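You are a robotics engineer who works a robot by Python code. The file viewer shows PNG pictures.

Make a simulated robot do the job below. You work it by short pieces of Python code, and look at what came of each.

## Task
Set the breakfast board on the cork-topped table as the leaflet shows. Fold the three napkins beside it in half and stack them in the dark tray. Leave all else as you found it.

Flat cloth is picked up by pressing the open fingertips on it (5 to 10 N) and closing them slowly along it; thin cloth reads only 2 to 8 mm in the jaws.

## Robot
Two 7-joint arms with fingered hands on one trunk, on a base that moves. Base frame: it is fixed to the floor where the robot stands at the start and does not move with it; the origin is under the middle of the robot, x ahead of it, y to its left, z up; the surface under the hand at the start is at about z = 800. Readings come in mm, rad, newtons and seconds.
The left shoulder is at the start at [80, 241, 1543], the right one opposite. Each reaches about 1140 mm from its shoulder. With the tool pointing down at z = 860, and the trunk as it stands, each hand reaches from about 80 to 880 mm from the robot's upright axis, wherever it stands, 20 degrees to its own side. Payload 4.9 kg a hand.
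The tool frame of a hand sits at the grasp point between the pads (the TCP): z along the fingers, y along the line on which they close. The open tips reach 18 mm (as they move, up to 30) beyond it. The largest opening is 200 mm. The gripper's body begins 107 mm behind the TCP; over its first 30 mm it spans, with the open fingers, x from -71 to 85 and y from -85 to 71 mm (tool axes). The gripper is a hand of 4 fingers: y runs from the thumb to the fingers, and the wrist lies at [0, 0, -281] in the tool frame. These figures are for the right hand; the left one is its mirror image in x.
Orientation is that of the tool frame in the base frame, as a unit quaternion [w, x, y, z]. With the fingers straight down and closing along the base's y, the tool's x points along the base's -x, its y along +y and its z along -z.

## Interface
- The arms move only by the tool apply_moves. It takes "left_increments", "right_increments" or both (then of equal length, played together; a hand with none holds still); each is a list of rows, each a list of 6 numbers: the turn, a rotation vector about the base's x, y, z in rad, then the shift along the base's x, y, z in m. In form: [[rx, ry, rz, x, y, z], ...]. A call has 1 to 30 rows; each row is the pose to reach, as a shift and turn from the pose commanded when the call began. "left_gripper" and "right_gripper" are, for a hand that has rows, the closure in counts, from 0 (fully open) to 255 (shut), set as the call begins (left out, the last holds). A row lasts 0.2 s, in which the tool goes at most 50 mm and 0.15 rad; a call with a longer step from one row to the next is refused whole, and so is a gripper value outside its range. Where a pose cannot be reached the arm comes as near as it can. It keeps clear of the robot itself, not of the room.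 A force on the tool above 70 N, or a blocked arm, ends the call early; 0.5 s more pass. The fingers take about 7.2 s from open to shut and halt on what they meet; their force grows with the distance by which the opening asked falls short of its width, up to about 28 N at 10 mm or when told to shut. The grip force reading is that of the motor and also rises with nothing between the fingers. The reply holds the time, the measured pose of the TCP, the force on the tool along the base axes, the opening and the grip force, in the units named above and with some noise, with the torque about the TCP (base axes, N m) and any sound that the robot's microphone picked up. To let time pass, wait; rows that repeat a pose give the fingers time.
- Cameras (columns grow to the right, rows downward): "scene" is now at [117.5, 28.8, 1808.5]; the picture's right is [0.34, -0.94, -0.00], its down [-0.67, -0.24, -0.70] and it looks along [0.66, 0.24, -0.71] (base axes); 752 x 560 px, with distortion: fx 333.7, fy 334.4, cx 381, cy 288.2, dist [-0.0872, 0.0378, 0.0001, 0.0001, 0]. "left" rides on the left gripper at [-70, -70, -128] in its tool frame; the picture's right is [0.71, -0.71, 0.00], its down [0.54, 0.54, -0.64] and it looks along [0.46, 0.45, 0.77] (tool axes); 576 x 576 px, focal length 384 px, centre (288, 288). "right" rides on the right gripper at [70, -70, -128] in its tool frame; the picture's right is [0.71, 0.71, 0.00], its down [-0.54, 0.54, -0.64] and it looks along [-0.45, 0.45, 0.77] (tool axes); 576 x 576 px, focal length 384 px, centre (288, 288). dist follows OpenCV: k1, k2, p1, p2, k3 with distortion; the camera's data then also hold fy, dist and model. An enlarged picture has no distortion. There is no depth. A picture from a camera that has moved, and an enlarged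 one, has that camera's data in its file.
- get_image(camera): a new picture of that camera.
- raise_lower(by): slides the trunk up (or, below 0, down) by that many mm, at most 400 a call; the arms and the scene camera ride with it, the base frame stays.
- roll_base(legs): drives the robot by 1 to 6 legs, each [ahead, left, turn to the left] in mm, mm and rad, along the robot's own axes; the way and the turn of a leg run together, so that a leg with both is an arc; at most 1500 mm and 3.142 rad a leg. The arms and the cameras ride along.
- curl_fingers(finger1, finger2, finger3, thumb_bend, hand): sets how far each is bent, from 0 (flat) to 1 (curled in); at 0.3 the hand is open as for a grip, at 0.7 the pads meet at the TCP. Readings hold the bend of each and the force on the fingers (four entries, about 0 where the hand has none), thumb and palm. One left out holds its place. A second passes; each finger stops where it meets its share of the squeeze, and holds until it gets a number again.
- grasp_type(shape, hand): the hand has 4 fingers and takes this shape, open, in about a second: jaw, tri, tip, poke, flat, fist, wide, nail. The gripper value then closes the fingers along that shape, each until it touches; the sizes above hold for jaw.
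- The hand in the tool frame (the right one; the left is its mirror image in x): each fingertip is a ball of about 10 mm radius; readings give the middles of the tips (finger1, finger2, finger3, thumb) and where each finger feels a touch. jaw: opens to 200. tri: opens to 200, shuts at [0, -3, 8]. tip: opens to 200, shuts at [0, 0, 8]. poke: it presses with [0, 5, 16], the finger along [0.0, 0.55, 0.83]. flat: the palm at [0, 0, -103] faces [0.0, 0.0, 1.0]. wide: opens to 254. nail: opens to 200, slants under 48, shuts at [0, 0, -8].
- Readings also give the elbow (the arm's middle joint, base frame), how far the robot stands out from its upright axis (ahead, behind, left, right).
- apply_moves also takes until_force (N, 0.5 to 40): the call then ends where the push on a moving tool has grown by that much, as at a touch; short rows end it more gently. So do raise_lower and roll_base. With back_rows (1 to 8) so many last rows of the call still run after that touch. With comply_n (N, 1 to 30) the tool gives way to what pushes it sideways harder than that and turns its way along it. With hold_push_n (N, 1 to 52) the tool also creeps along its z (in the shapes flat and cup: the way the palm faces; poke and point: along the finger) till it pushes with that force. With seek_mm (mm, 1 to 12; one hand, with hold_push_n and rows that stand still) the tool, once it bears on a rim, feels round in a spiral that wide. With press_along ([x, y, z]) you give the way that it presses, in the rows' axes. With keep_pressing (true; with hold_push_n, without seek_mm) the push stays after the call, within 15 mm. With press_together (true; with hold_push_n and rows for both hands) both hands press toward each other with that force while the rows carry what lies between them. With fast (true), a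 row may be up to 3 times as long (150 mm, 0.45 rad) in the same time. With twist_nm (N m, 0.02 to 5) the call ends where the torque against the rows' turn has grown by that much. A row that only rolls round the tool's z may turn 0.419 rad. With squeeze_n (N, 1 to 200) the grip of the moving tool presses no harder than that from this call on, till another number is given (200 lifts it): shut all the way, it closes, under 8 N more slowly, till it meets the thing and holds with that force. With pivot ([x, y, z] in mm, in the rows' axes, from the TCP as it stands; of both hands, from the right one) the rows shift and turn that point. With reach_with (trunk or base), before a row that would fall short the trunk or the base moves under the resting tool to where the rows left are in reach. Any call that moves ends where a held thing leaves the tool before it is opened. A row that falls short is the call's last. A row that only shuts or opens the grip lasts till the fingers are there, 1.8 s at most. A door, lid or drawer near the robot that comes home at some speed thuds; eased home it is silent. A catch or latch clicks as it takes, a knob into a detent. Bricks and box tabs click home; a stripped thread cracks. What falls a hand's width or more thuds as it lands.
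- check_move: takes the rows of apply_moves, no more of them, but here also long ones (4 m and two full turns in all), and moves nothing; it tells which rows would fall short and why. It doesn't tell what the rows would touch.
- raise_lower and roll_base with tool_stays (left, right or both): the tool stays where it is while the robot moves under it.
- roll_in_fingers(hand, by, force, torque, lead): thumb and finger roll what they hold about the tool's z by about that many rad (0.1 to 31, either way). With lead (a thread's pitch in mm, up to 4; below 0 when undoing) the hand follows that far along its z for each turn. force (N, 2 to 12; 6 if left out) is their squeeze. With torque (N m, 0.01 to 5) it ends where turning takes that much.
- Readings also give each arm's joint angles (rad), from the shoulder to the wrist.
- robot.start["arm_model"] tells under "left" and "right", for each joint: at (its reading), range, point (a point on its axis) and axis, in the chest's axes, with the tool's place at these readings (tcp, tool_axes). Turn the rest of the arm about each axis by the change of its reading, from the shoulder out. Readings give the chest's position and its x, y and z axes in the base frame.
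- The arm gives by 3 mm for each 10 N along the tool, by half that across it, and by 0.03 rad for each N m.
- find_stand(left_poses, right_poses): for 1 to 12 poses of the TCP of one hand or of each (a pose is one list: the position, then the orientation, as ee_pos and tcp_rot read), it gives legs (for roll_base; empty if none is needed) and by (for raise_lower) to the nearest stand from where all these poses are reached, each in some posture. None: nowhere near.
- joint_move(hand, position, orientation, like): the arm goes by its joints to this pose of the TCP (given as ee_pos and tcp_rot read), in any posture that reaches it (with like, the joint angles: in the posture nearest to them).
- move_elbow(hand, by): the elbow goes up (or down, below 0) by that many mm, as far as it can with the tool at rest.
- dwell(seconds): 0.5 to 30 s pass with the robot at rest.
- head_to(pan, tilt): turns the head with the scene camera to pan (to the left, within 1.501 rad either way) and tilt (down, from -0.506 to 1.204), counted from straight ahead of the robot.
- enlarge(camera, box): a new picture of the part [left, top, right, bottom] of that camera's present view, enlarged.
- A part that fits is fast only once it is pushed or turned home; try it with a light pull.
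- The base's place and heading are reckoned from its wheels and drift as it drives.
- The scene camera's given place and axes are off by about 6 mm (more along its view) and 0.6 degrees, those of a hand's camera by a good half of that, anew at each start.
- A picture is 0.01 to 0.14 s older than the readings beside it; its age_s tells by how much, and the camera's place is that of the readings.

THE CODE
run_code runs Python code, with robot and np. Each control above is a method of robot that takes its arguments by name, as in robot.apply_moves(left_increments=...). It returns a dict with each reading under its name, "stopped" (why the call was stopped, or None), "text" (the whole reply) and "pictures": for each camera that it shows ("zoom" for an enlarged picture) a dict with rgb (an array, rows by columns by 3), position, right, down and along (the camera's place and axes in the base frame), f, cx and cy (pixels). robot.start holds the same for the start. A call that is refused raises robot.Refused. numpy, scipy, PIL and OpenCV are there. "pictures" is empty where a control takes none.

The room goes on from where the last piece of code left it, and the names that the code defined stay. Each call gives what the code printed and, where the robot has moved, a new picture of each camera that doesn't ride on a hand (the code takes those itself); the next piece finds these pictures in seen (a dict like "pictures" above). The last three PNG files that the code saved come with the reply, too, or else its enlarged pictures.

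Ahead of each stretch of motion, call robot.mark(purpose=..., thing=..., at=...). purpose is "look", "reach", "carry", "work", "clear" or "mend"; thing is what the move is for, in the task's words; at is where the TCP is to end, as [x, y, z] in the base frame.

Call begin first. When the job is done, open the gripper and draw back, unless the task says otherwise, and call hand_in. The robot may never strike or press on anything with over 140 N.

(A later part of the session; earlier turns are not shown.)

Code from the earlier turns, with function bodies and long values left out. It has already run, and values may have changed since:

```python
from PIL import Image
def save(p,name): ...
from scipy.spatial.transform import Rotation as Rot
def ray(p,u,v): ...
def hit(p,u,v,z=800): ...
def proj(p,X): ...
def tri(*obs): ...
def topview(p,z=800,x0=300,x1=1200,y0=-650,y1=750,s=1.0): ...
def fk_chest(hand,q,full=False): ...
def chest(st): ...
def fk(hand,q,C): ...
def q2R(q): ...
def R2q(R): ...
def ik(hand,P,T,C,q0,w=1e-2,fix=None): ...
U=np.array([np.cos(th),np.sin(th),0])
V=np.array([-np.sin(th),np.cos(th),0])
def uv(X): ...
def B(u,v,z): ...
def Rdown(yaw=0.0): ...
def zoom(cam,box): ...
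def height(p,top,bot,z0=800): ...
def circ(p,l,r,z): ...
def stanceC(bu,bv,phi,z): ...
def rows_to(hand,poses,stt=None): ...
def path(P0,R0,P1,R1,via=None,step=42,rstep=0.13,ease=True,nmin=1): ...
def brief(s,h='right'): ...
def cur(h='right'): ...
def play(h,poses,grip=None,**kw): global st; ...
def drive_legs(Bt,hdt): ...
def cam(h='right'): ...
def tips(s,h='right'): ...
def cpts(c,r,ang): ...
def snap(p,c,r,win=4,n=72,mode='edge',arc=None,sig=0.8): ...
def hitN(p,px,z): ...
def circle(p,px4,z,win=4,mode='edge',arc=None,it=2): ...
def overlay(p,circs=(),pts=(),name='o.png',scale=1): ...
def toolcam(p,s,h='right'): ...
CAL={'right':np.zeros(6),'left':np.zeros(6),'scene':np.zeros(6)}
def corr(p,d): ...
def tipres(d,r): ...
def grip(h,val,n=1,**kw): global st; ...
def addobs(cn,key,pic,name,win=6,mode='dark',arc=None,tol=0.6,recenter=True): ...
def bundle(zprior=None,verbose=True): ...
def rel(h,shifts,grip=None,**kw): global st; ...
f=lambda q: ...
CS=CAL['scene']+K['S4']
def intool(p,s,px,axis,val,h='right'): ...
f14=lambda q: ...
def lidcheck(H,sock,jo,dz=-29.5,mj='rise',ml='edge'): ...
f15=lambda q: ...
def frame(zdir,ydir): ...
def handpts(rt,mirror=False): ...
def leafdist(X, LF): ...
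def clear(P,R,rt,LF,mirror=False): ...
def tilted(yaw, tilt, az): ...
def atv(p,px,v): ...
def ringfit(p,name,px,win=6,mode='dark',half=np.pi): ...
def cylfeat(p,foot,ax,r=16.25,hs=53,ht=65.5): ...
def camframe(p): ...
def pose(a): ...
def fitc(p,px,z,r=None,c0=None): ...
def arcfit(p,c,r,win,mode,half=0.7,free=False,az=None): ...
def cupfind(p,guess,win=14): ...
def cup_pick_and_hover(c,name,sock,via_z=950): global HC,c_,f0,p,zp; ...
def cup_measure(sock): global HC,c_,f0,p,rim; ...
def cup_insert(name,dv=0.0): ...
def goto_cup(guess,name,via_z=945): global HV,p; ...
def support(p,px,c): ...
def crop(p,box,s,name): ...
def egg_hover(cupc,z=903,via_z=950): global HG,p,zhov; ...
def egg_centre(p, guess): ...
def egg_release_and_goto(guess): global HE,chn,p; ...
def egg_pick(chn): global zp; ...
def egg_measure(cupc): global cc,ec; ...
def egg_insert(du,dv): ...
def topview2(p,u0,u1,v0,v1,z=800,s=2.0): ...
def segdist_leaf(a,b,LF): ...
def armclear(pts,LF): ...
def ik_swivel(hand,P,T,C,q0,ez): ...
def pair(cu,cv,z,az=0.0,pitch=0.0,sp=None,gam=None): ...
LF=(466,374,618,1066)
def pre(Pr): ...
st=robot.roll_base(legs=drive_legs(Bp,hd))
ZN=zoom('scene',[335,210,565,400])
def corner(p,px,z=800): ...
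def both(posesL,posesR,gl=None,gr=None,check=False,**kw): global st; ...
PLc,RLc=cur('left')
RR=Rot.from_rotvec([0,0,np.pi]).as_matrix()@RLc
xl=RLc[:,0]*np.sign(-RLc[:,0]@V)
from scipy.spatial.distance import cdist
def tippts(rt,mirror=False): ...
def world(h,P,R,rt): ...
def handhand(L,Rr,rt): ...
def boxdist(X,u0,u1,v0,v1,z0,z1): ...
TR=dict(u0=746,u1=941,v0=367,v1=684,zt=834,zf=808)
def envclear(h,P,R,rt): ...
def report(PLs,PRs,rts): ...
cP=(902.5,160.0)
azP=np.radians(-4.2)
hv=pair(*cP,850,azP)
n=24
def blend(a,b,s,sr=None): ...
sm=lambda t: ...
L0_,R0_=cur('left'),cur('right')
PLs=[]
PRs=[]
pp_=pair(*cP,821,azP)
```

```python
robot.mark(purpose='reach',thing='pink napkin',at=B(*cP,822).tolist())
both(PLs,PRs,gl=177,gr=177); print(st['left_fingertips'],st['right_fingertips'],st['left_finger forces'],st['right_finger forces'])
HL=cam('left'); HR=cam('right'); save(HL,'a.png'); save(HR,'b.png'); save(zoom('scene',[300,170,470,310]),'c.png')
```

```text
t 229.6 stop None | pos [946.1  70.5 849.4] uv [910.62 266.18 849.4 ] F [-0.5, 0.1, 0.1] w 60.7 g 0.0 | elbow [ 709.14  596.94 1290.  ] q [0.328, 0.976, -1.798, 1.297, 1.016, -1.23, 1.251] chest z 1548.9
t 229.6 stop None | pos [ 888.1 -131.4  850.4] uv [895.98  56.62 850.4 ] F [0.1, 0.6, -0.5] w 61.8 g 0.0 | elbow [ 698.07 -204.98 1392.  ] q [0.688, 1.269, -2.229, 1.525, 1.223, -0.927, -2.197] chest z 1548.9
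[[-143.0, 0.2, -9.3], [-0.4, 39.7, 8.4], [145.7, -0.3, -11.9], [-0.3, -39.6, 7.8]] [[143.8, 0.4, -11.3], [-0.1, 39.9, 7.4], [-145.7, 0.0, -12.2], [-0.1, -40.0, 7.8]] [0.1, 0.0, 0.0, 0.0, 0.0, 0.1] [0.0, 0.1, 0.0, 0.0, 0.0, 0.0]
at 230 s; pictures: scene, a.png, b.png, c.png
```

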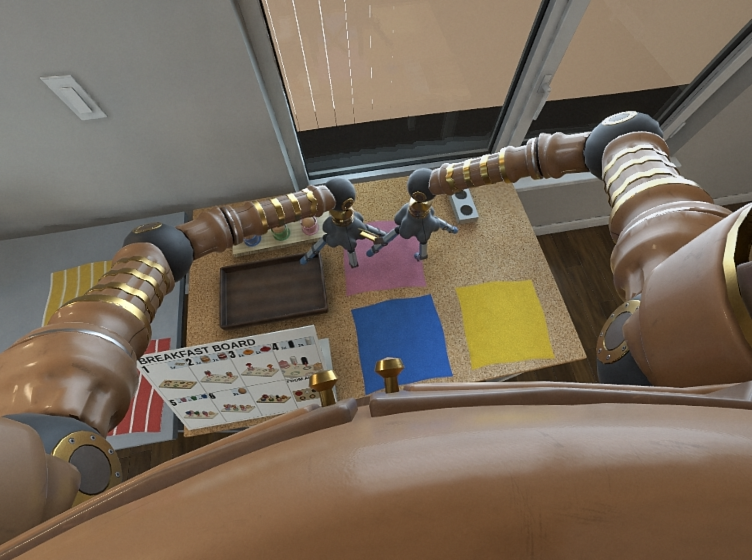

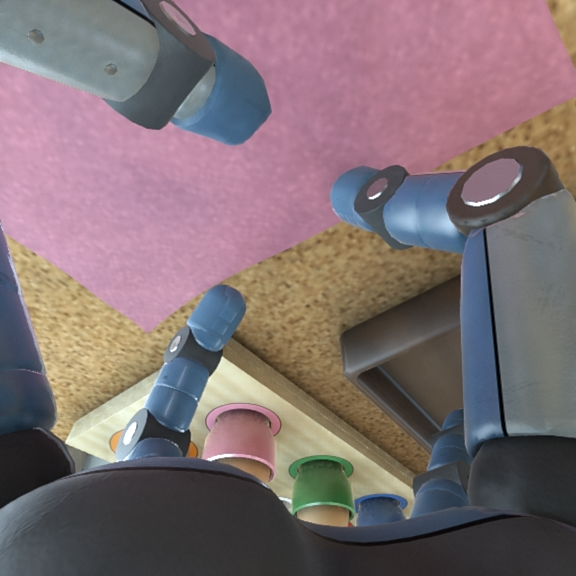

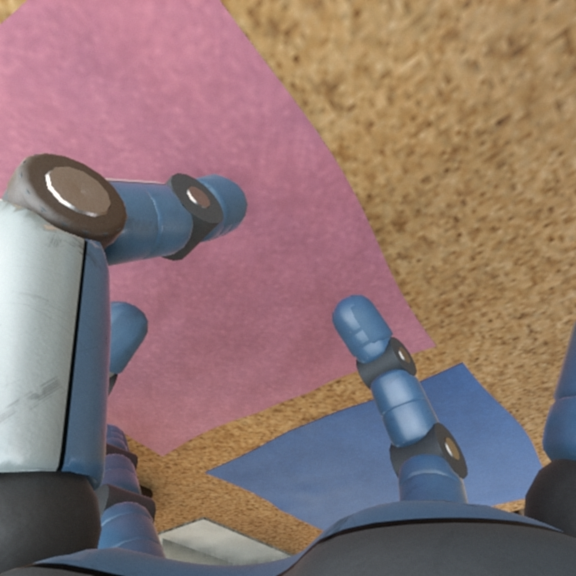

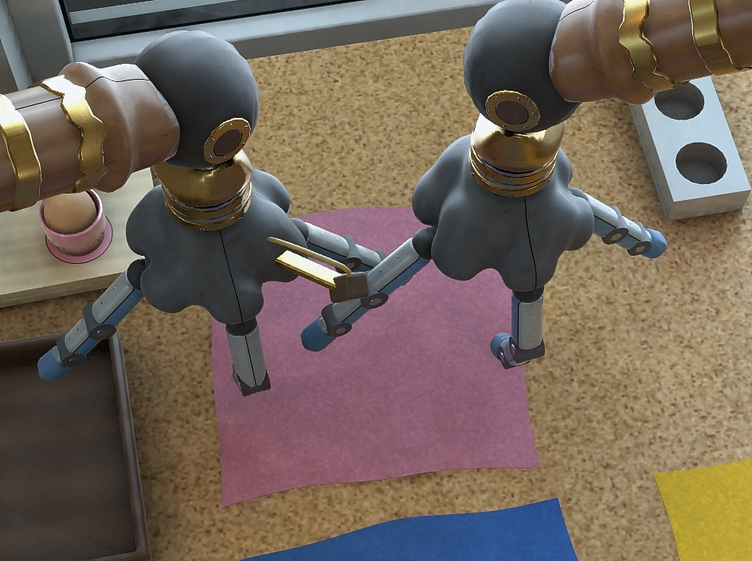

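```python
pr=corr(HR,CAL['right']); print('right cam NR',corner(pr,(432,346)),'NL',corner(pr,(165,456)),'edge',corner(pr,(340,172)),corner(pr,(300,105)))
print('left cam FL',corner(HL,(148,331)),'ring',corner(HL,(243,422),819.7))
def cur2(): return cur('left'),cur('right')
t_=pair(*cP,826,azP); Lc,Rc_=cur2()
PLs=[blend(Lc,t_['left'],s) for s in (0.3,0.7,1.0)]; PRs=[blend(Rc_,t_['right'],s) for s in (0.3,0.7,1.0)]
both(PLs,PRs)
def still(n,gl=None,gr=None,**kw):
    global st
    a=dict(left_increments=[[0]*6]*n,right_increments=[[0]*6]*n)
    if gl is not None: a['left_gripper']=int(gl)
    if gr is not None: a['right_gripper']=int(gr)
    st=robot.apply_moves(**a,**kw); brief(st,'left'); brief(st,'right')
    for h in ('left','right'): print(h,st[h+'_fingertips'],st[h+'_finger forces'],st.get(h+'_touch'))
    return st
still(6,hold_push_n=7); print(st['text'][:400])
```

```text
right cam NR [763.5, 43.6] NL [775.9, 298.6] edge [901.5, 24.9] [936.1, 21.9]
left cam FL [1038.6, 278.7] ring [1041.5, 378.3]
t 230.7 stop None | pos [945.9  69.3 826.1] uv [910.67 264.96 826.1 ] F [-0.1, -1.3, 0.2] w 60.7 g 0.1 | elbow [ 703.19  586.47 1280.  ] q [0.305, 0.944, -1.791, 1.232, 1.009, -1.197, 1.22] chest z 1548.9
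t 230.7 stop None | pos [ 886.6 -132.4  825.1] uv [894.72  55.33 825.1 ] F [-0.4, 0.4, -0.4] w 61.8 g 0.0 | elbow [ 695.42 -197.37 1375.  ] q [0.677, 1.227, -2.239, 1.468, 1.211, -0.904, -2.218] chest z 1548.9
t 232.0 stop None | pos [945.5  69.1 819.3] uv [910.32 264.68 819.3 ] F [-0.2, -1.8, 7.5] w 61.8 g 0.1 | elbow [ 701.09  581.93 1276.  ] q [0.297, 0.934, -1.785, 1.206, 1.009, -1.185, 1.208] chest z 1549.1
t 232.0 stop None | pos [ 886.7 -132.3  819.3] uv [894.8   55.45 819.3 ] F [-2.0, 0.7, 8.8] w 62.9 g 0.1 | elbow [ 694.8  -194.43 1369.  ] q [0.672, 1.215, -2.238, 1.447, 1.211, -0.901, -2.229] chest z 1549.1
left [[-143.0, 0.2, -9.3], [-0.4, 39.7, 8.4], [145.7, -0.3, -11.9], [-0.3, -39.6, 7.8]] [0.0, 0.0, 0.1, 0.1, 0.0, 0.0] None
right [[143.8, 0.4, -11.3], [-0.5, 41.1, 8.3], [-145.7, 0.0, -12.2], [-0.1, -40.0, 7.8]] [0.1, 0.0, 0.0, 0.0, 0.1, 0.1] None
t: 232.0
left_ee_pos: [945.5, 69.1, 819.3]
left_tcp_rot: [0.001, 0.738, 0.675, -0.002]
left_wrist_force: [-0.2, -1.8, 7.5]
left_mean force: [-0.11, -1.81, 2.75]
left_moment: [0.29, 0.06, -0.08]
left_gripper_width: 61.8
left_grasp_force: 0.1
left_shape: tip
left_bend: [0.0, 0.58, 0.0, 0.58]
left_finger forces: [0.0, 0.0, 0.1, 0.1, 0.0, 0.0]
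left_fingertips: [[-143.0, 0.2, -9.3], [-0.4, 39.7, 8.4],
at 232 s; pictures: scene
```

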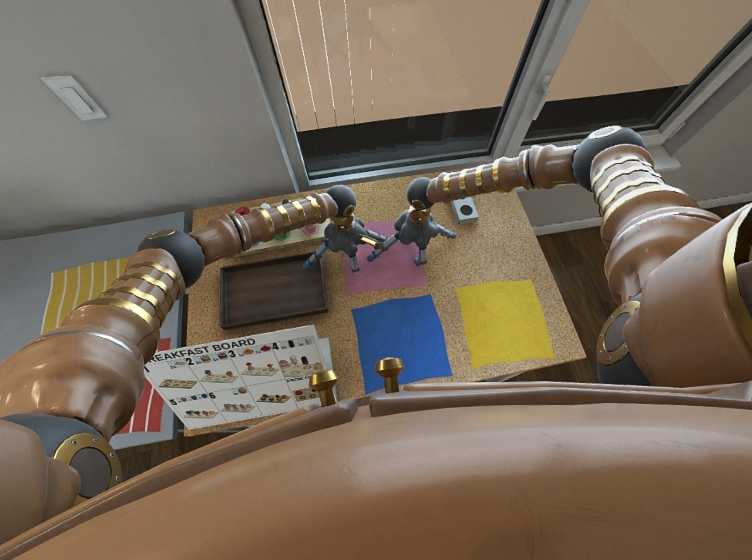

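```python
robot.mark(purpose='work',thing='pink napkin',at=B(*cP,820).tolist())
still(14,gl=255,gr=255,hold_push_n=7,squeeze_n=200)
def look(box=[300,170,470,310]):
    global HL,HR,ZS
    HL=cam('left'); HR=cam('right'); ZS=zoom('scene',box); save(HL,'a.png'); save(HR,'b.png'); save(ZS,'c.png')
look()
```

```text
t 234.2 stop stopped in row 1 (right hand): the held thing left the tool; the commanded pose is now the measured one | pos [948.7  68.7 820. ] uv [913.54 264.96 820.  ] F [-0.3, -0.7, -0.8] w 38.5 g 0.0 | elbow [ 701.86  583.12 1277.  ] q [0.298, 0.937, -1.785, 1.213, 0.998, -1.185, 1.215] chest z 1548.8
t 234.2 stop stopped in row 1 (right hand): the held thing left the tool; the commanded pose is now the measured one | pos [ 886.9 -132.7  816.8] uv [895.08  55.1  816.8 ] F [7.3, 1.0, -0.5] w 13.3 g 28.5 | elbow [ 693.82 -194.64 1368.  ] q [0.674, 1.213, -2.241, 1.449, 1.204, -0.897, -2.225] chest z 1548.8
left [[-141.6, 0.5, -9.5], [-0.1, 18.8, 8.2], [145.7, -0.3, -11.9], [-0.3, -39.1, 7.8]] [0.0, 0.1, 0.1, 0.0, 0.1, 0.0] None
right [[138.0, 0.3, -7.3], [0.0, 5.4, -1.1], [-136.4, 0.8, -4.7], [-0.7, -10.8, 0.7]] [0.0, 0.0, 0.1, 0.1, 0.0, 0.1] None
at 235 s; pictures: scene, a.png, b.png, c.png
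```

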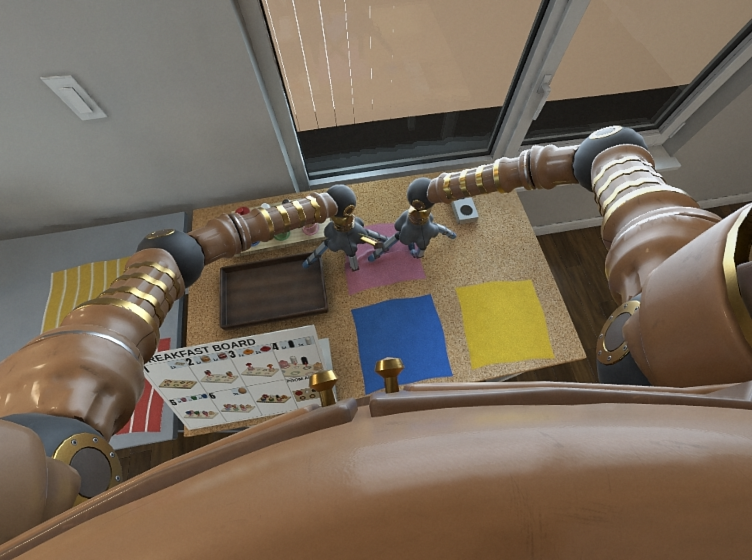

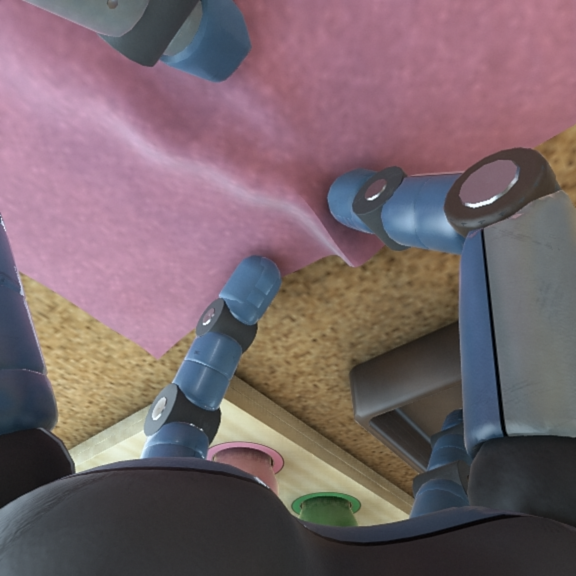

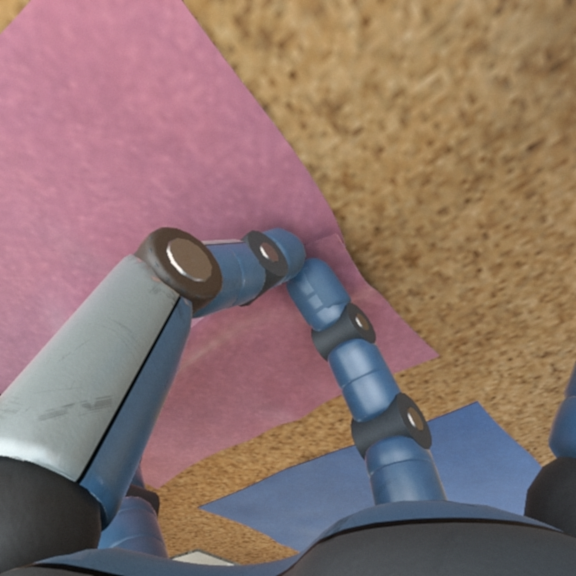

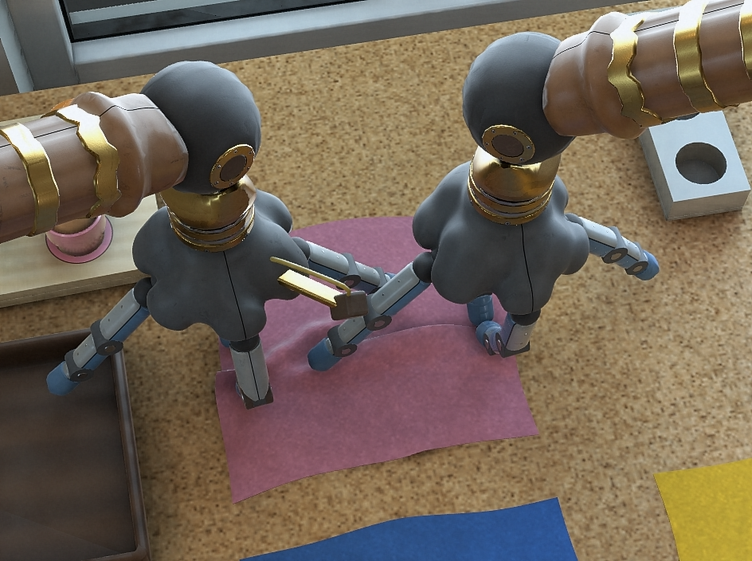

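```python
print(st['text'])
save(zoom('right',[220,170,400,350]),'a.png'); save(zoom('left',[200,130,420,350]),'b.png'); save(zoom('scene',[340,225,440,300]),'c.png')
```

```text
t: 234.2
left_ee_pos: [948.7, 68.7, 820.0]
left_tcp_rot: [0.003, 0.738, 0.674, 0.002]
left_wrist_force: [-0.3, -0.7, -0.8]
left_moment: [0.2, -0.06, -0.03]
left_gripper_width: 38.5
left_grasp_force: 0.0
left_shape: tip
left_bend: [0.0, 0.66, 0.0, 0.58]
left_finger forces: [0.0, 0.1, 0.1, 0.0, 0.1, 0.0]
left_fingertips: [[-141.6, 0.5, -9.5], [-0.1, 18.8, 8.2], [145.7, -0.3, -11.9], [-0.3, -39.1, 7.8]]
left_joint angles: [0.298, 0.937, -1.785, 1.213, 0.998, -1.185, 1.215]
left_elbow: [808.0, 424.0, 1277.0]
right_ee_pos: [886.9, -132.7, 816.8]
right_tcp_rot: [0.001, -0.674, 0.739, 0.0]
right_wrist_force: [7.3, 1.0, -0.5]
right_moment: [0.03, 0.1, -0.13]
right_gripper_width: 13.3
right_grasp_force: 28.5
right_shape: tip
right_bend: [0.1, 0.74, 0.11, 0.69]
right_finger forces: [0.0, 0.0, 0.1, 0.1, 0.0, 0.1]
right_fingertips: [[138.0, 0.3, -7.3], [0.0, 5.4, -1.1], [-136.4, 0.8, -4.7], [-0.7, -10.8, 0.7]]
right_joint angles: [0.674, 1.213, -2.241, 1.449, 1.204, -0.897, -2.225]
right_elbow: [638.0, -335.0, 1368.0]
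left joints allow a turn about the tool's z of: [4.363, -2.094]
right joints allow a turn about the tool's z of: [5.934, -0.873]
trunk travel left (down, up): [-567.0, 273.0]
robot x, y, heading: [322.4, 213.9, -0.204]
stands out: [720.0, 300.0, 380.0, 560.0]
chest position: [330.2, 209.1, 1548.8]
chest axes: [[0.9788, -0.2048, -0.0051], [0.2048, 0.9788, 0.001], [0.0047, -0.002, 1.0]]
head pan, tilt: [-0.202, 1.15]
stopped in row 1 (right hand): the held thing left the tool; the commanded pose is now the measured one
at 235 s; pictures: a.png, b.png, c.png
```

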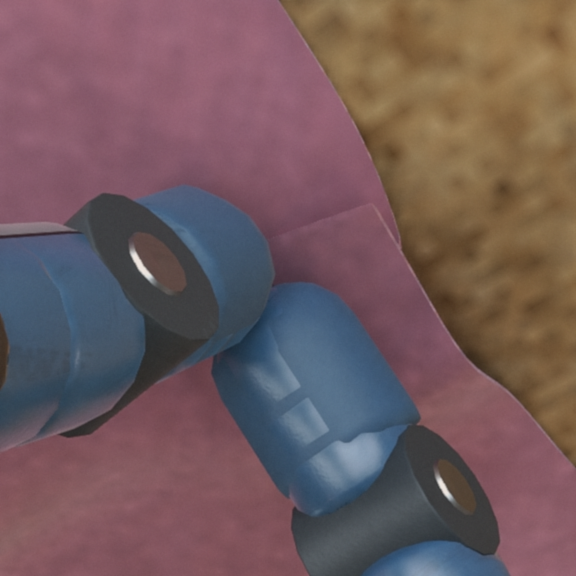

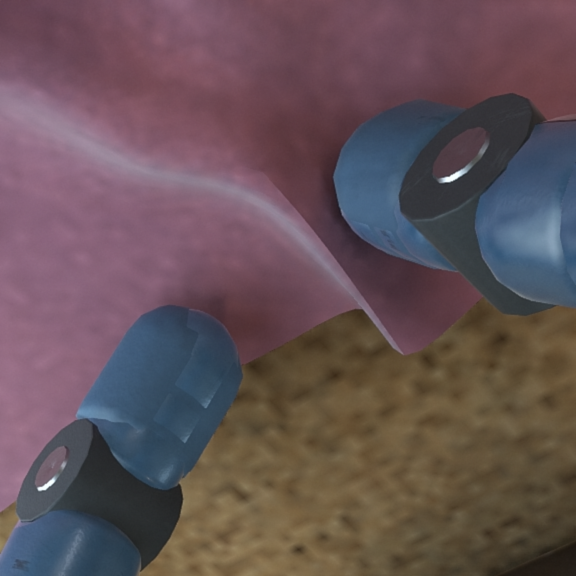

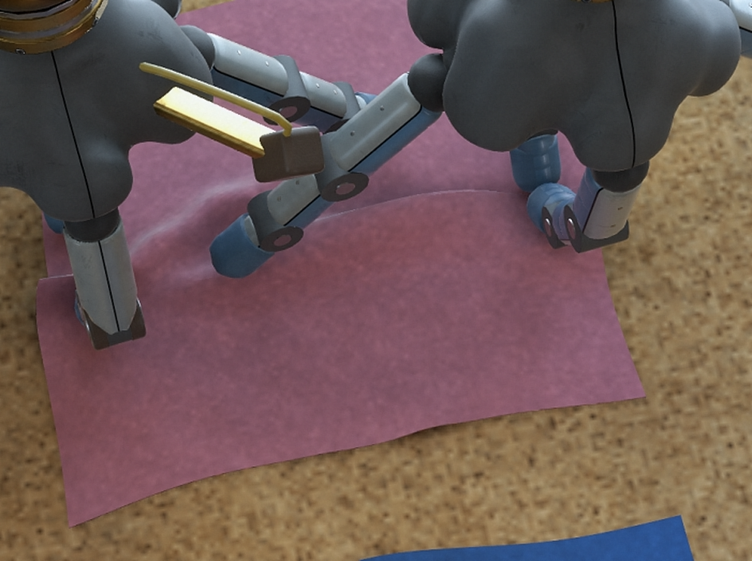

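```python
pr=corr(HR,CAL['right']); ps_=corr(ZS,CS)
print('left cam FL',corner(HL,(160,358)),'(was 1038.6,278.7)')
print('right cam NR',corner(pr,(438,355)),'(was 763.5,43.6)','NL',corner(pr,(153,487)),'(was 775.9,298.6)')
print('scene NL',corner(ps_,(233,502)),'NR',corner(ps_,(539,436)),'far edge',[corner(ps_,q) for q in [(300,226),(360,216),(410,217)]])
p0=corr(ZN,CS); print('far edge before',[corner(p0,q) for q in [(150,38),(190,35),(230,33)]])
for h in ('left','right'): print(h,[uv(x).round(1).tolist() for x in tips(st,h)[[1,3]]])
```

```text
left cam FL [1023.4, 282.3] (was 1038.6,278.7)
right cam NR [791.6, 34.6] (was 763.5,43.6) NL [782.5, 291.5] (was 775.9,298.6)
scene NL [781.5, 290.6] NR [789.7, 34.8] far edge [[1030.1, 190.7], [1029.8, 136.7], [1020.0, 93.5]]
far edge before [[1040.8, 158.1], [1035.3, 109.2], [1028.3, 60.5]]
left [[932.3, 267.1, 811.9], [874.8, 260.0, 811.9]]
right [[889.7, 54.5, 817.9], [905.7, 57.1, 816.1]]
at 235 s; pictures: none, as the robot has not moved
```

```python
robot.mark(purpose='mend',thing='pink napkin',at=(cur()[0]+[0,0,18]).tolist())
rel('right',[[0,0,6],[0,0,14],[0,0,20]]+[[0,0,20]]*6,grip=180,squeeze_n=12)
print(st['right_fingertips'],st['left_fingertips'])
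save(zoom('right',[180,100,440,360]),'a.png'); HL=cam('left'); save(HL,'b.png'); save(zoom('scene',[330,205,450,305]),'c.png')
```

```text
t 237.3 stop None | pos [ 886.2 -132.   836.4] uv [894.25  55.64 836.4 ] F [0.0, 0.5, -1.0] w 58.5 g 0.1 | elbow [ 694.51 -202.68 1380.  ] q [0.688, 1.241, -2.229, 1.497, 1.208, -0.922, -2.21] chest z 1548.9
[[146.6, 0.1, -12.7], [0.1, 38.3, 7.8], [-145.9, 0.2, -13.5], [0.2, -39.7, 8.6]] [[-121.0, -0.3, 4.1], [-0.5, -12.9, 1.2], [127.2, 0.1, 0.2], [0.8, -30.8, 6.7]]
at 237 s; pictures: scene, a.png, b.png, c.png
```

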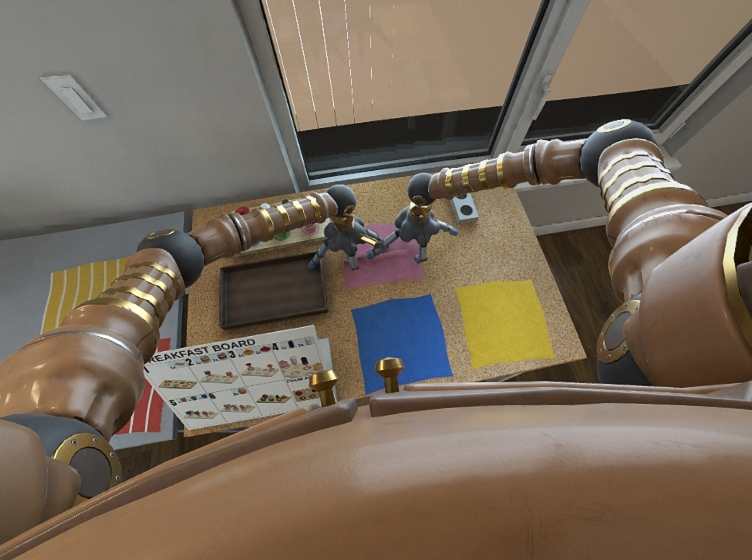

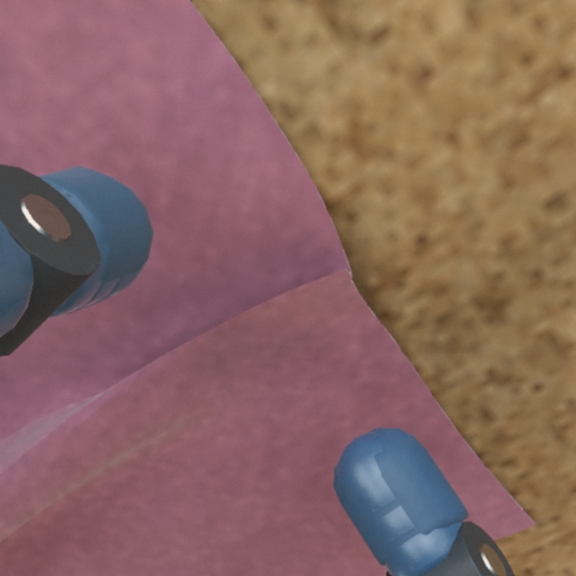

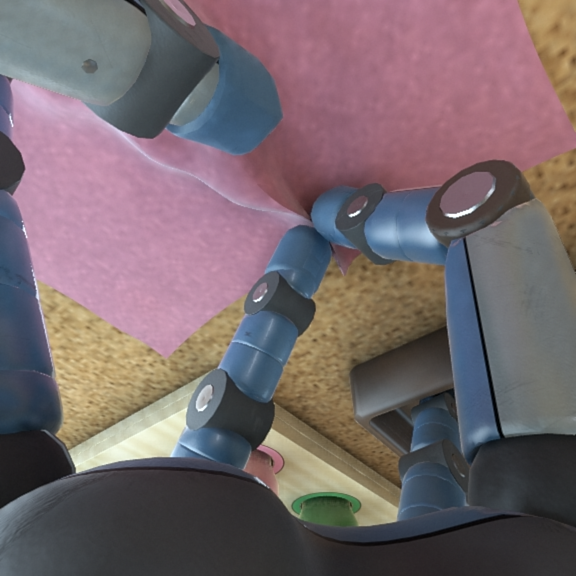

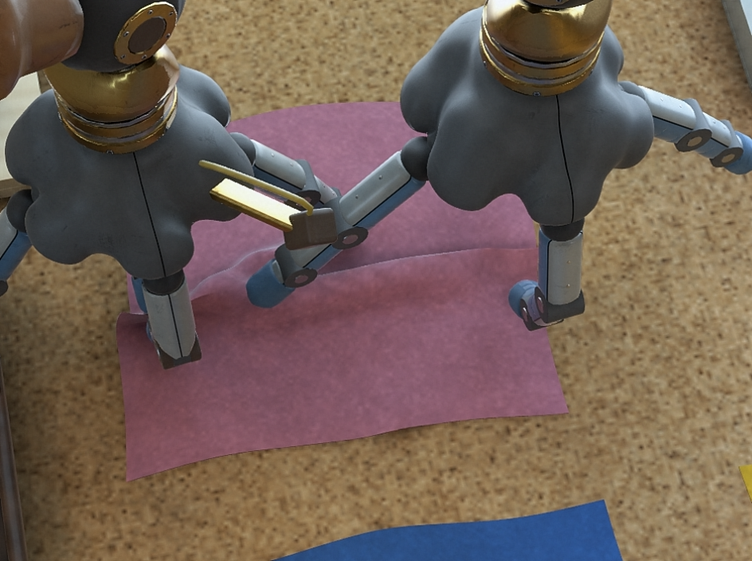

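```python
brief(st,'left'); print(st['left_bend'],st['left_finger forces'],st.get('left_touch'),st['left_moment'])
HLz=zoom('left',[250,160,390,300]); save(HLz,'a.png'); save(zoom('scene',[340,240,380,280]),'b.png'); HR=cam('right'); save(HR,'c.png')
```

```text
t 237.3 stop None | pos [948.8  68.8 820. ] uv [913.61 265.08 820.  ] F [0.4, -0.7, -0.5] w 17.0 g 28.6 | elbow [ 701.86  583.12 1277.  ] q [0.298, 0.935, -1.785, 1.211, 0.998, -1.185, 1.215] chest z 1548.9
[0.22, 0.76, 0.17, 0.6] [0.0, 0.1, 0.0, 0.1, 0.0, 0.0] None [0.21, 0.13, -0.14]
at 237 s; pictures: a.png, b.png, c.png
```

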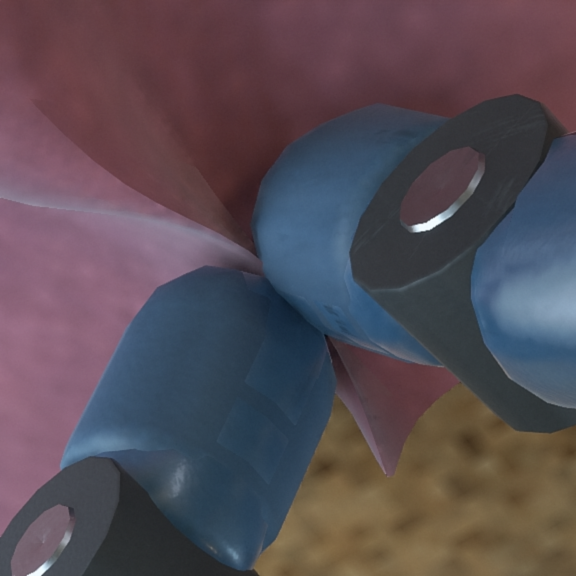

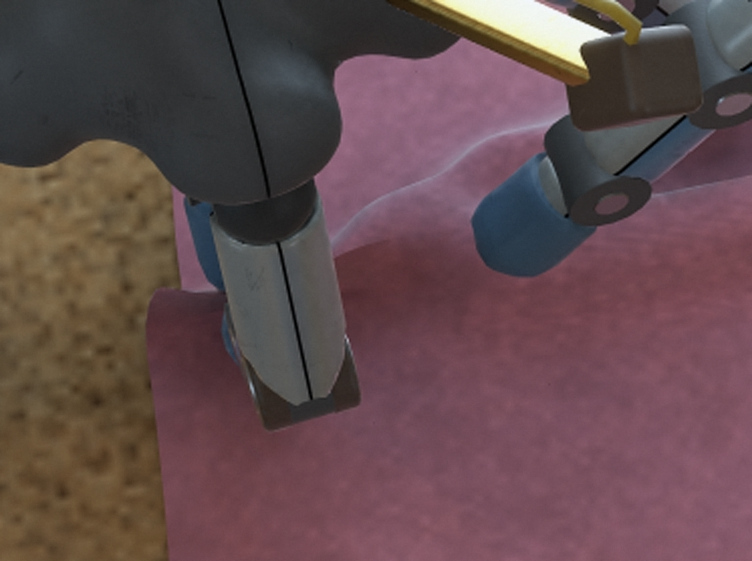

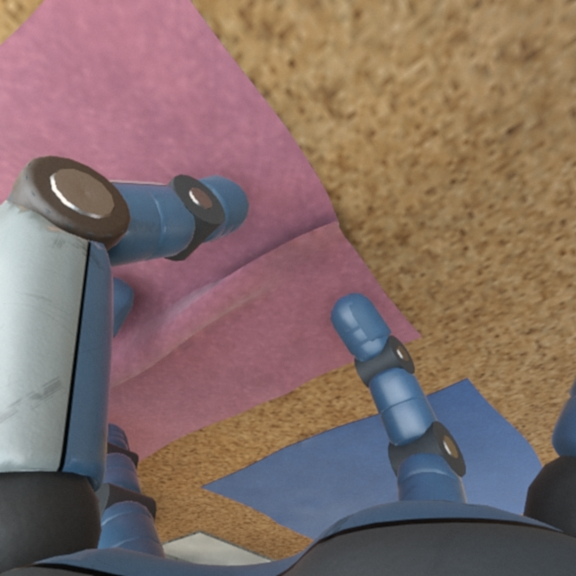

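```python
Zs1=zoom('scene',[340,240,380,280]); Zs2=zoom('scene',[395,235,440,280]); HRz=zoom('right',[260,150,440,360]); save(Zs2,'a.png'); save(HRz,'b.png')
X,res=tri((HLz,388,475),(corr(Zs1,CS),152,293)); print('left apex',uv(X),res)
pr=corr(HR,CAL['right']); print('NR',corner(pr,(418,337)),'right edge far part',[corner(pr,q) for q in [(191,1),(262,88),(318,170)]])
print('left cam FL',corner(HL,(167,357)),'NL',corner(HL,(577,146)))
```

```text
left apex [898.24 286.97 814.12] [1.0, 1.0]
NR [791.5, 41.9] right edge far part [[985.1, 27.7], [950.8, 26.4], [912.1, 28.5]]
left cam FL [1019.4, 284.3] NL [797.3, 298.0]
at 237 s; pictures: a.png, b.png
```

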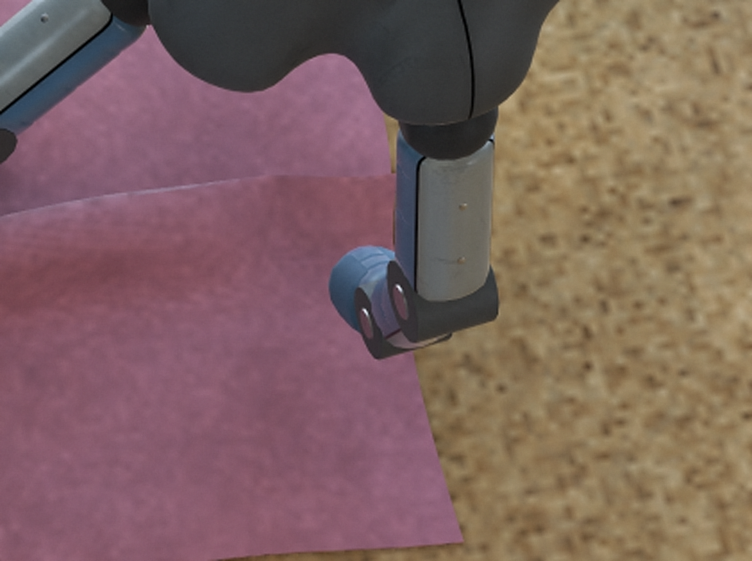

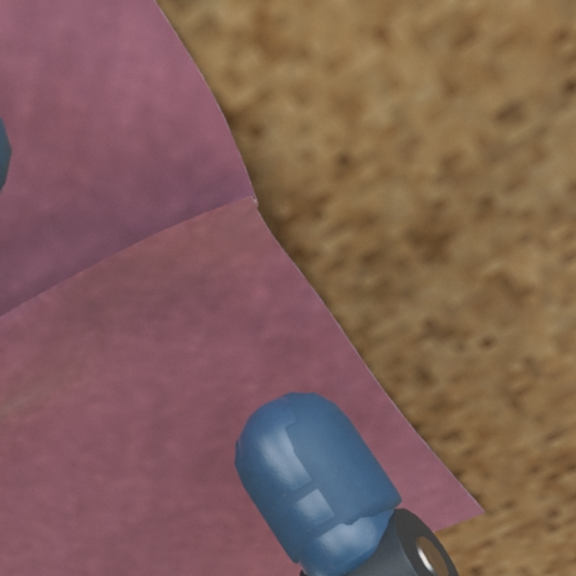

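```python
pz=corr(HRz,CAL['right']); p2_=corr(Zs2,CS)
X,res=tri((pz,252,198),(p2_,394,173)); print('right apex',uv(X),res)
print([ (z,uv(hit(pz,252,198,z)).round(1).tolist(),uv(hit(p2_,394,173,z)).round(1).tolist()) for z in (802,806,810,814,818)])
print('NR',corner(pz,(485,511)),corner(p2_,(464,543)))
for h in ('left','right'): print(h,[uv(x).round(1).tolist() for x in tips(st,h)])
ZF=zoom('scene',[335,205,445,305]); pf_=corr(ZF,CS); Image.fromarray(topview2(pf_,760,1060,0,320,s=2.8)).save('a.png')
```

```text
right apex [894.21  33.73 814.3 ] [1.0, 1.0]
[(802, [887.2, 35.8, 802.0], [901.3, 31.7, 802.0]), (806, [889.3, 34.8, 806.0], [899.1, 32.7, 806.0]), (810, [891.5, 33.8, 810.0], [897.0, 33.7, 810.0]), (814, [893.6, 32.9, 814.0], [894.8, 34.6, 814.0]), (818, [895.8, 31.9, 818.0], [892.6, 35.6, 818.0])]
NR [790.6, 39.8] [790.8, 40.1]
left [[927.8, 144.9, 816.0], [900.9, 263.0, 818.7], [898.6, 391.4, 819.7], [883.0, 262.2, 813.1]]
right [[911.4, -90.0, 848.7], [856.2, 51.0, 828.6], [876.9, 200.5, 850.3], [933.7, 60.1, 827.8]]
at 237 s; pictures: a.png
```

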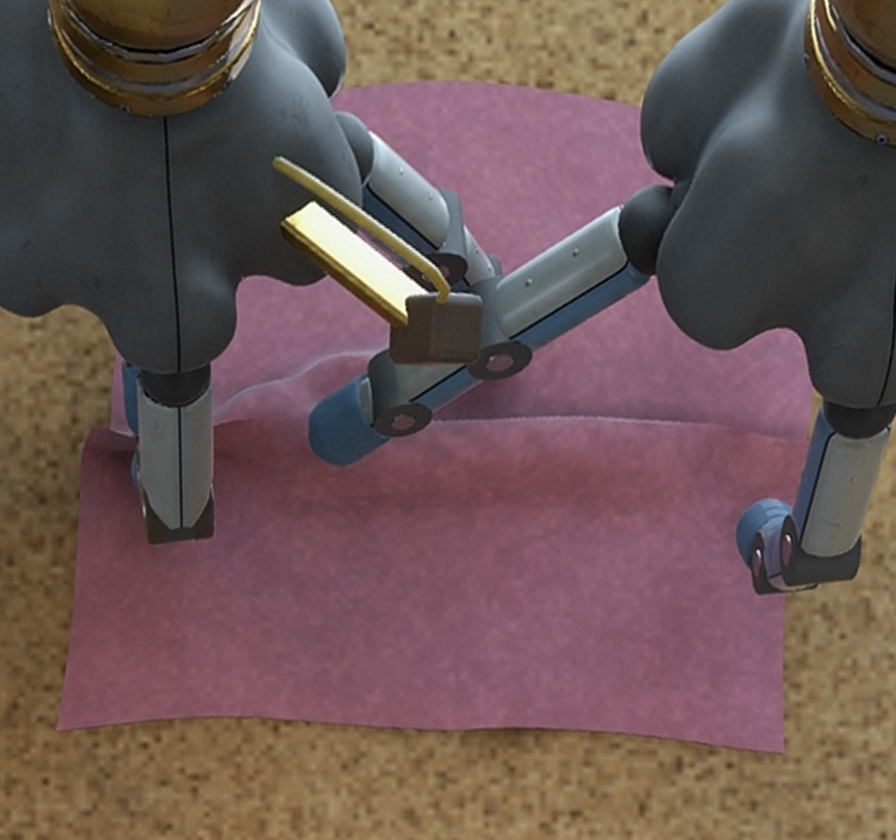

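```python
P,R=cur(); t=B(896.5,57,820.3)
robot.mark(purpose='mend',thing='pink napkin',at=t.tolist())
play('right',[(P+(t-P)*s,R) for s in (0.35,0.75,1.0)])
grip('right',255,squeeze_n=12); print(st['right_bend'])
save(zoom('right',[220,170,400,350]),'a.png')
```

```text
t 238.3 stop None | pos [ 888.8 -131.4  820.3] uv [896.67  56.77 820.3 ] F [-0.1, 0.7, 0.5] w 58.5 g 0.0 | elbow [ 693.82 -194.64 1369.1 ] q [0.674, 1.213, -2.231, 1.449, 1.208, -0.909, -2.231] chest z 1548.9
t 241.4 stop None | pos [ 888.  -131.1  822.8] uv [895.82  56.89 822.8 ] F [-3.3, 0.9, 7.6] w 0.0 g 12.0 | elbow [ 694.03 -195.62 1370.  ] q [0.675, 1.216, -2.229, 1.454, 1.208, -0.911, -2.229] chest z 1549.0
[[129.7, -0.6, -1.9], [-1.1, 6.5, 10.6], [-131.7, 0.8, -1.5], [-0.8, -11.9, 11.2]] [0.1, 0.0, 0.0, 0.1, 2.0, 0.0]
[0.16, 0.69, 0.14, 0.7]
at 242 s; pictures: scene, a.png
```

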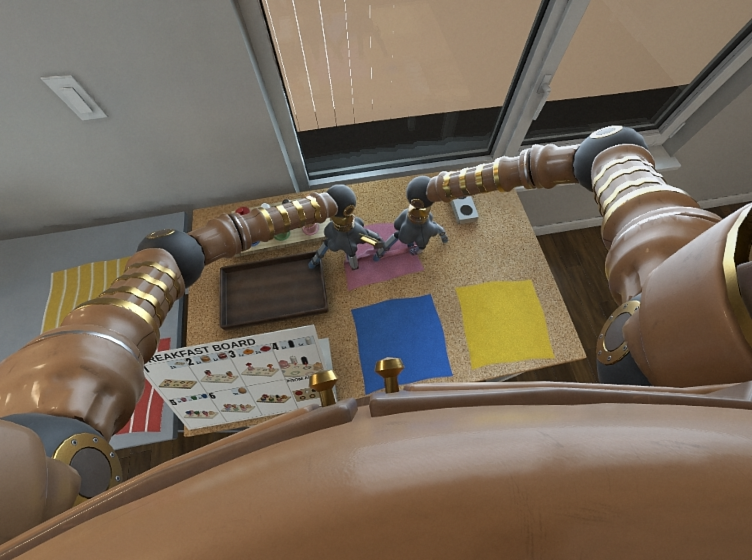

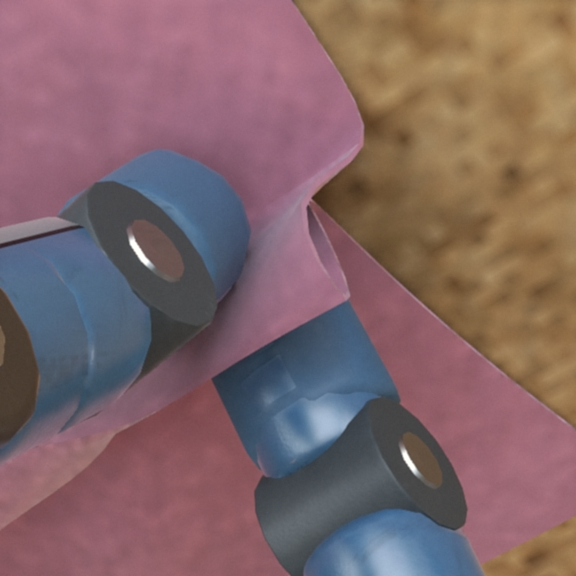

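```python
robot.mark(purpose='mend',thing='pink napkin',at=(cur('left')[0]+[0,0,8]).tolist())
rel('left',[[0,0,3],[0,0,6]]+[[0,0,8]]*7,grip=180,squeeze_n=12)
print(st['left_fingertips'],st['right_fingertips'])
look([330,195,450,305])
```

```text
t 244.4 stop None | pos [948.3  68.5 828.3] uv [913.19 264.68 828.3 ] F [0.2, -0.7, -0.9] w 61.0 g 0.1 | elbow [ 702.21  586.26 1279.  ] q [0.305, 0.942, -1.782, 1.232, 0.998, -1.201, 1.22] chest z 1548.9
[[-146.2, 0.7, -12.9], [-0.6, 39.1, 7.7], [144.8, 0.3, -10.7], [-0.5, -38.8, 8.3]] [[115.8, -0.3, 6.6], [-1.1, 6.5, 10.6], [-115.8, -0.5, 7.0], [-0.8, -11.9, 11.2]]
at 246 s; pictures: scene, a.png, b.png, c.png
```

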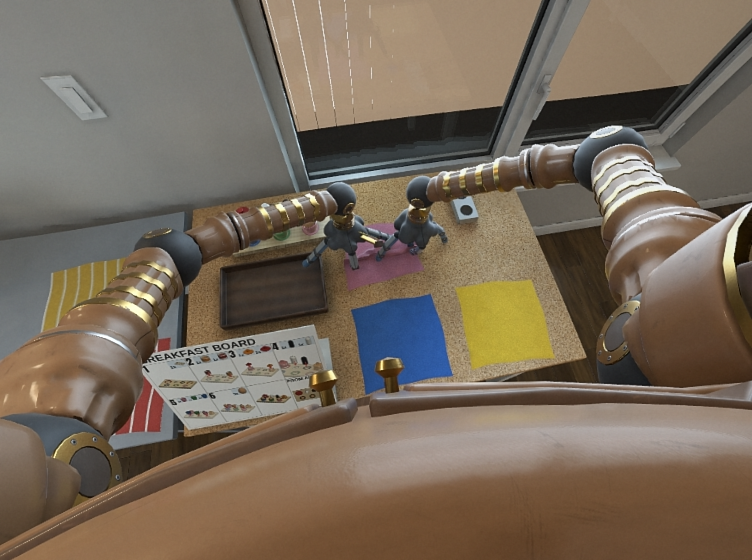

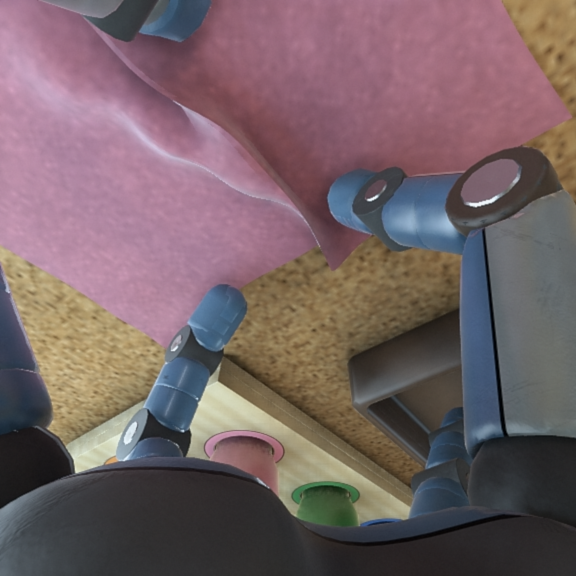

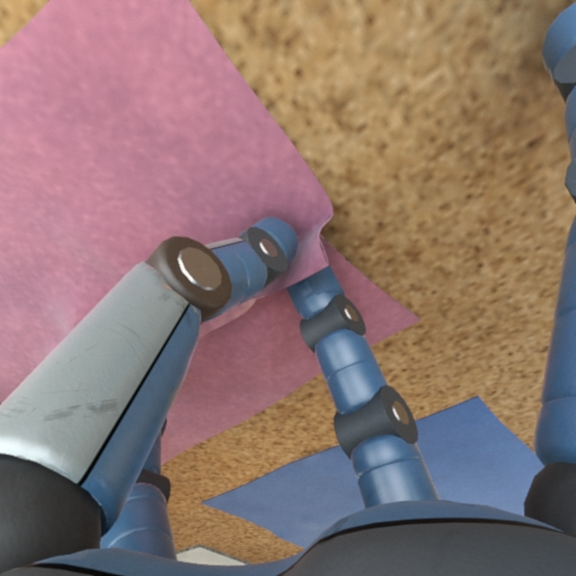

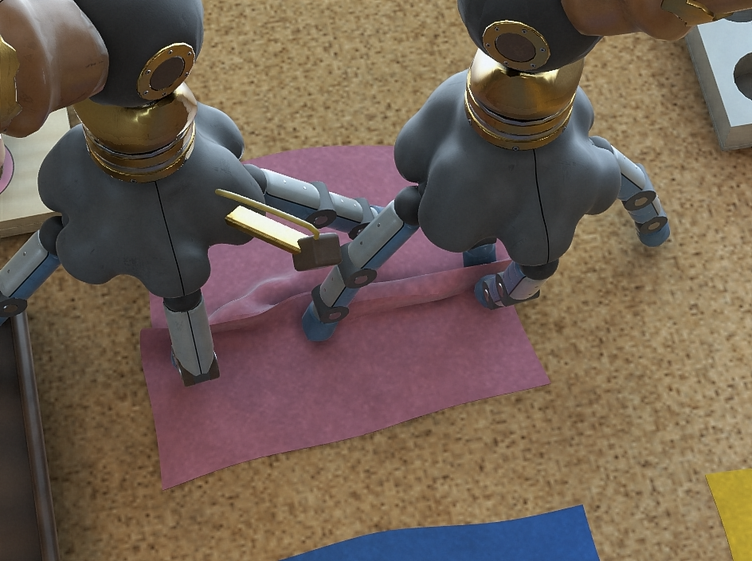

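```python
r=robot.get_image(camera='right'); print(r['t'],r['right_fingertips'],r['right_bend'],r['right_wrist_force'],r['right_grasp_force'],r['right_finger forces'],r['right_gripper_width'])
print('left cam NL',corner(HL,(571,117)),'FL',corner(HL,(166,349)),'edge',corner(HL,(250,284)),corner(HL,(440,166)))
ps_=corr(ZS,CS); print('scene NL',corner(ps_,(164,489)),'NR',corner(ps_,(550,382)))
X,res=tri((HL,332,269),(ps_,141,330)); print('left apex',uv(X),res)
Z_=zoom('right',[230,180,370,320]); save(Z_,'a.png'); X,res=tri((corr(HR,CAL['right']),329,265),(ps_,513,259)); print('right apex',uv(X),res)
```

```text
Traceback (most recent call last):
  File "code114", line 2, in <module>
    r=robot.get_image(camera='right'); print(r['t'],r['right_fingertips'],r['right_bend'],r['right_wrist_force'],r['right_grasp_force'],r['right_finger forces'],r['right_gripper_width'])
                                             ~^^^^^
KeyError: 't'
at 246 s; pictures: none, as the robot has not moved
```

```python
print(r.keys(),r['text'][:200])
print('left cam NL',corner(HL,(571,117)),'FL',corner(HL,(166,349)),'edge',corner(HL,(250,284)),corner(HL,(440,166)))
ps_=corr(ZS,CS); print('scene NL',corner(ps_,(164,489)),'NR',corner(ps_,(550,382)))
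X,res=tri((HL,332,269),(ps_,141,330)); print('left apex',uv(X),res)
Z_=zoom('right',[230,180,370,320]); save(Z_,'a.png'); X,res=tri((corr(HR,CAL['right']),329,265),(ps_,513,259)); print('right apex',uv(X),res)
overlay(ps_,[],proj(ps_,tips(st)),name='b.png');
```

```text
dict_keys(['stopped', 'text', 'taken', 'pictures']) taken
left cam NL [793.3, 290.1] FL [1023.0, 283.8] edge [947.2, 276.7] [841.3, 277.5]
scene NL [796.7, 290.7] NR [821.7, 32.7]
left apex [903.95 286.98 812.6 ] [1.1, 1.1]
right apex [898.74  40.25 830.02] [1.3, 1.3]
at 246 s; pictures: a.png, b.png
```

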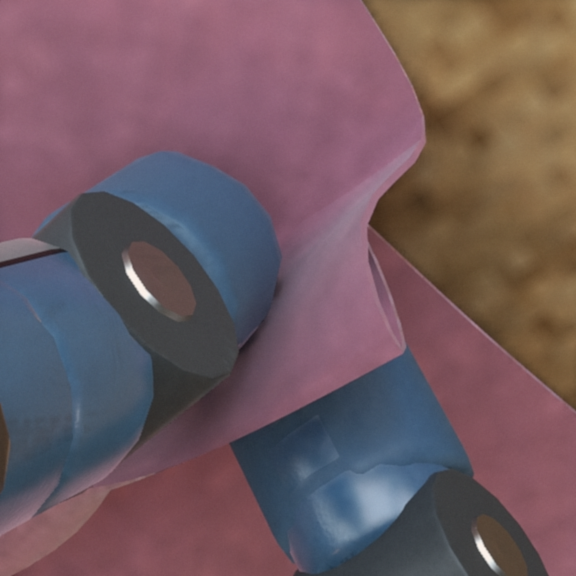

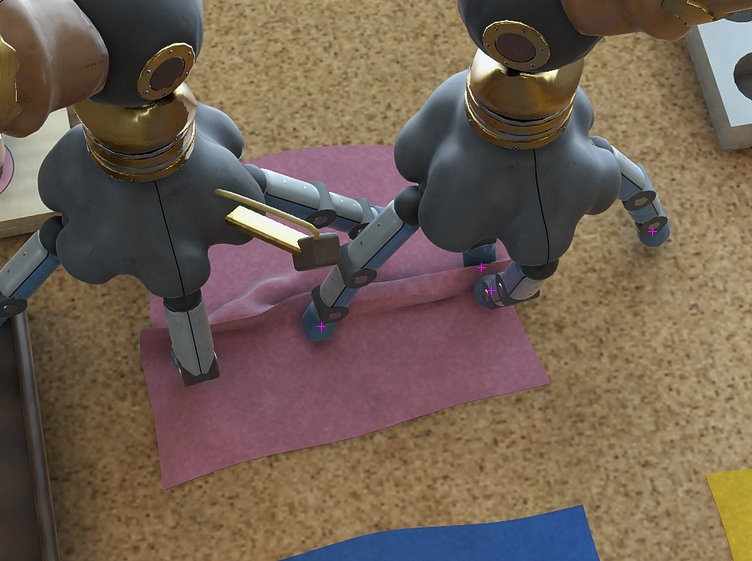

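```python
P,R=cur('left'); t=B(909,260,820.0)
robot.mark(purpose='mend',thing='pink napkin',at=t.tolist())
play('left',[(P+(t-P)*np.array([a,a,b]),R) for a,b in ((0.7,0.3),(1,0.7),(1,1.0))])
grip('left',255,squeeze_n=12); print(st['left_bend'],st['right_fingertips'])
look([330,195,450,305])
```

```text
t 246.7 stop None | pos [943.2  64.7 819.9] uv [908.99 259.9  819.9 ] F [0.1, 0.5, 0.2] w 61.0 g 0.0 | elbow [ 700.32  580.75 1275.  ] q [0.293, 0.93, -1.78, 1.215, 0.991, -1.19, 1.222] chest z 1548.9
t 250.4 stop None | pos [943.7  64.4 823.7] uv [909.54 259.71 823.7 ] F [-0.1, -0.2, 8.2] w 0.0 g 12.2 | elbow [ 701.09  581.93 1276.  ] q [0.295, 0.934, -1.778, 1.222, 0.993, -1.194, 1.223] chest z 1549.0
[[-135.7, 0.1, -4.6], [0.7, 4.5, 10.8], [133.7, -0.3, -1.9], [0.4, -12.9, 12.0]] [0.1, 0.1, 0.0, 0.1, 0.0, 0.0]
[0.13, 0.69, 0.13, 0.7] [[115.8, -0.3, 6.6], [-1.1, 6.5, 10.6], [-115.8, -0.5, 7.0], [-0.8, -11.9, 11.2]]
at 252 s; pictures: scene, a.png, b.png, c.png
```

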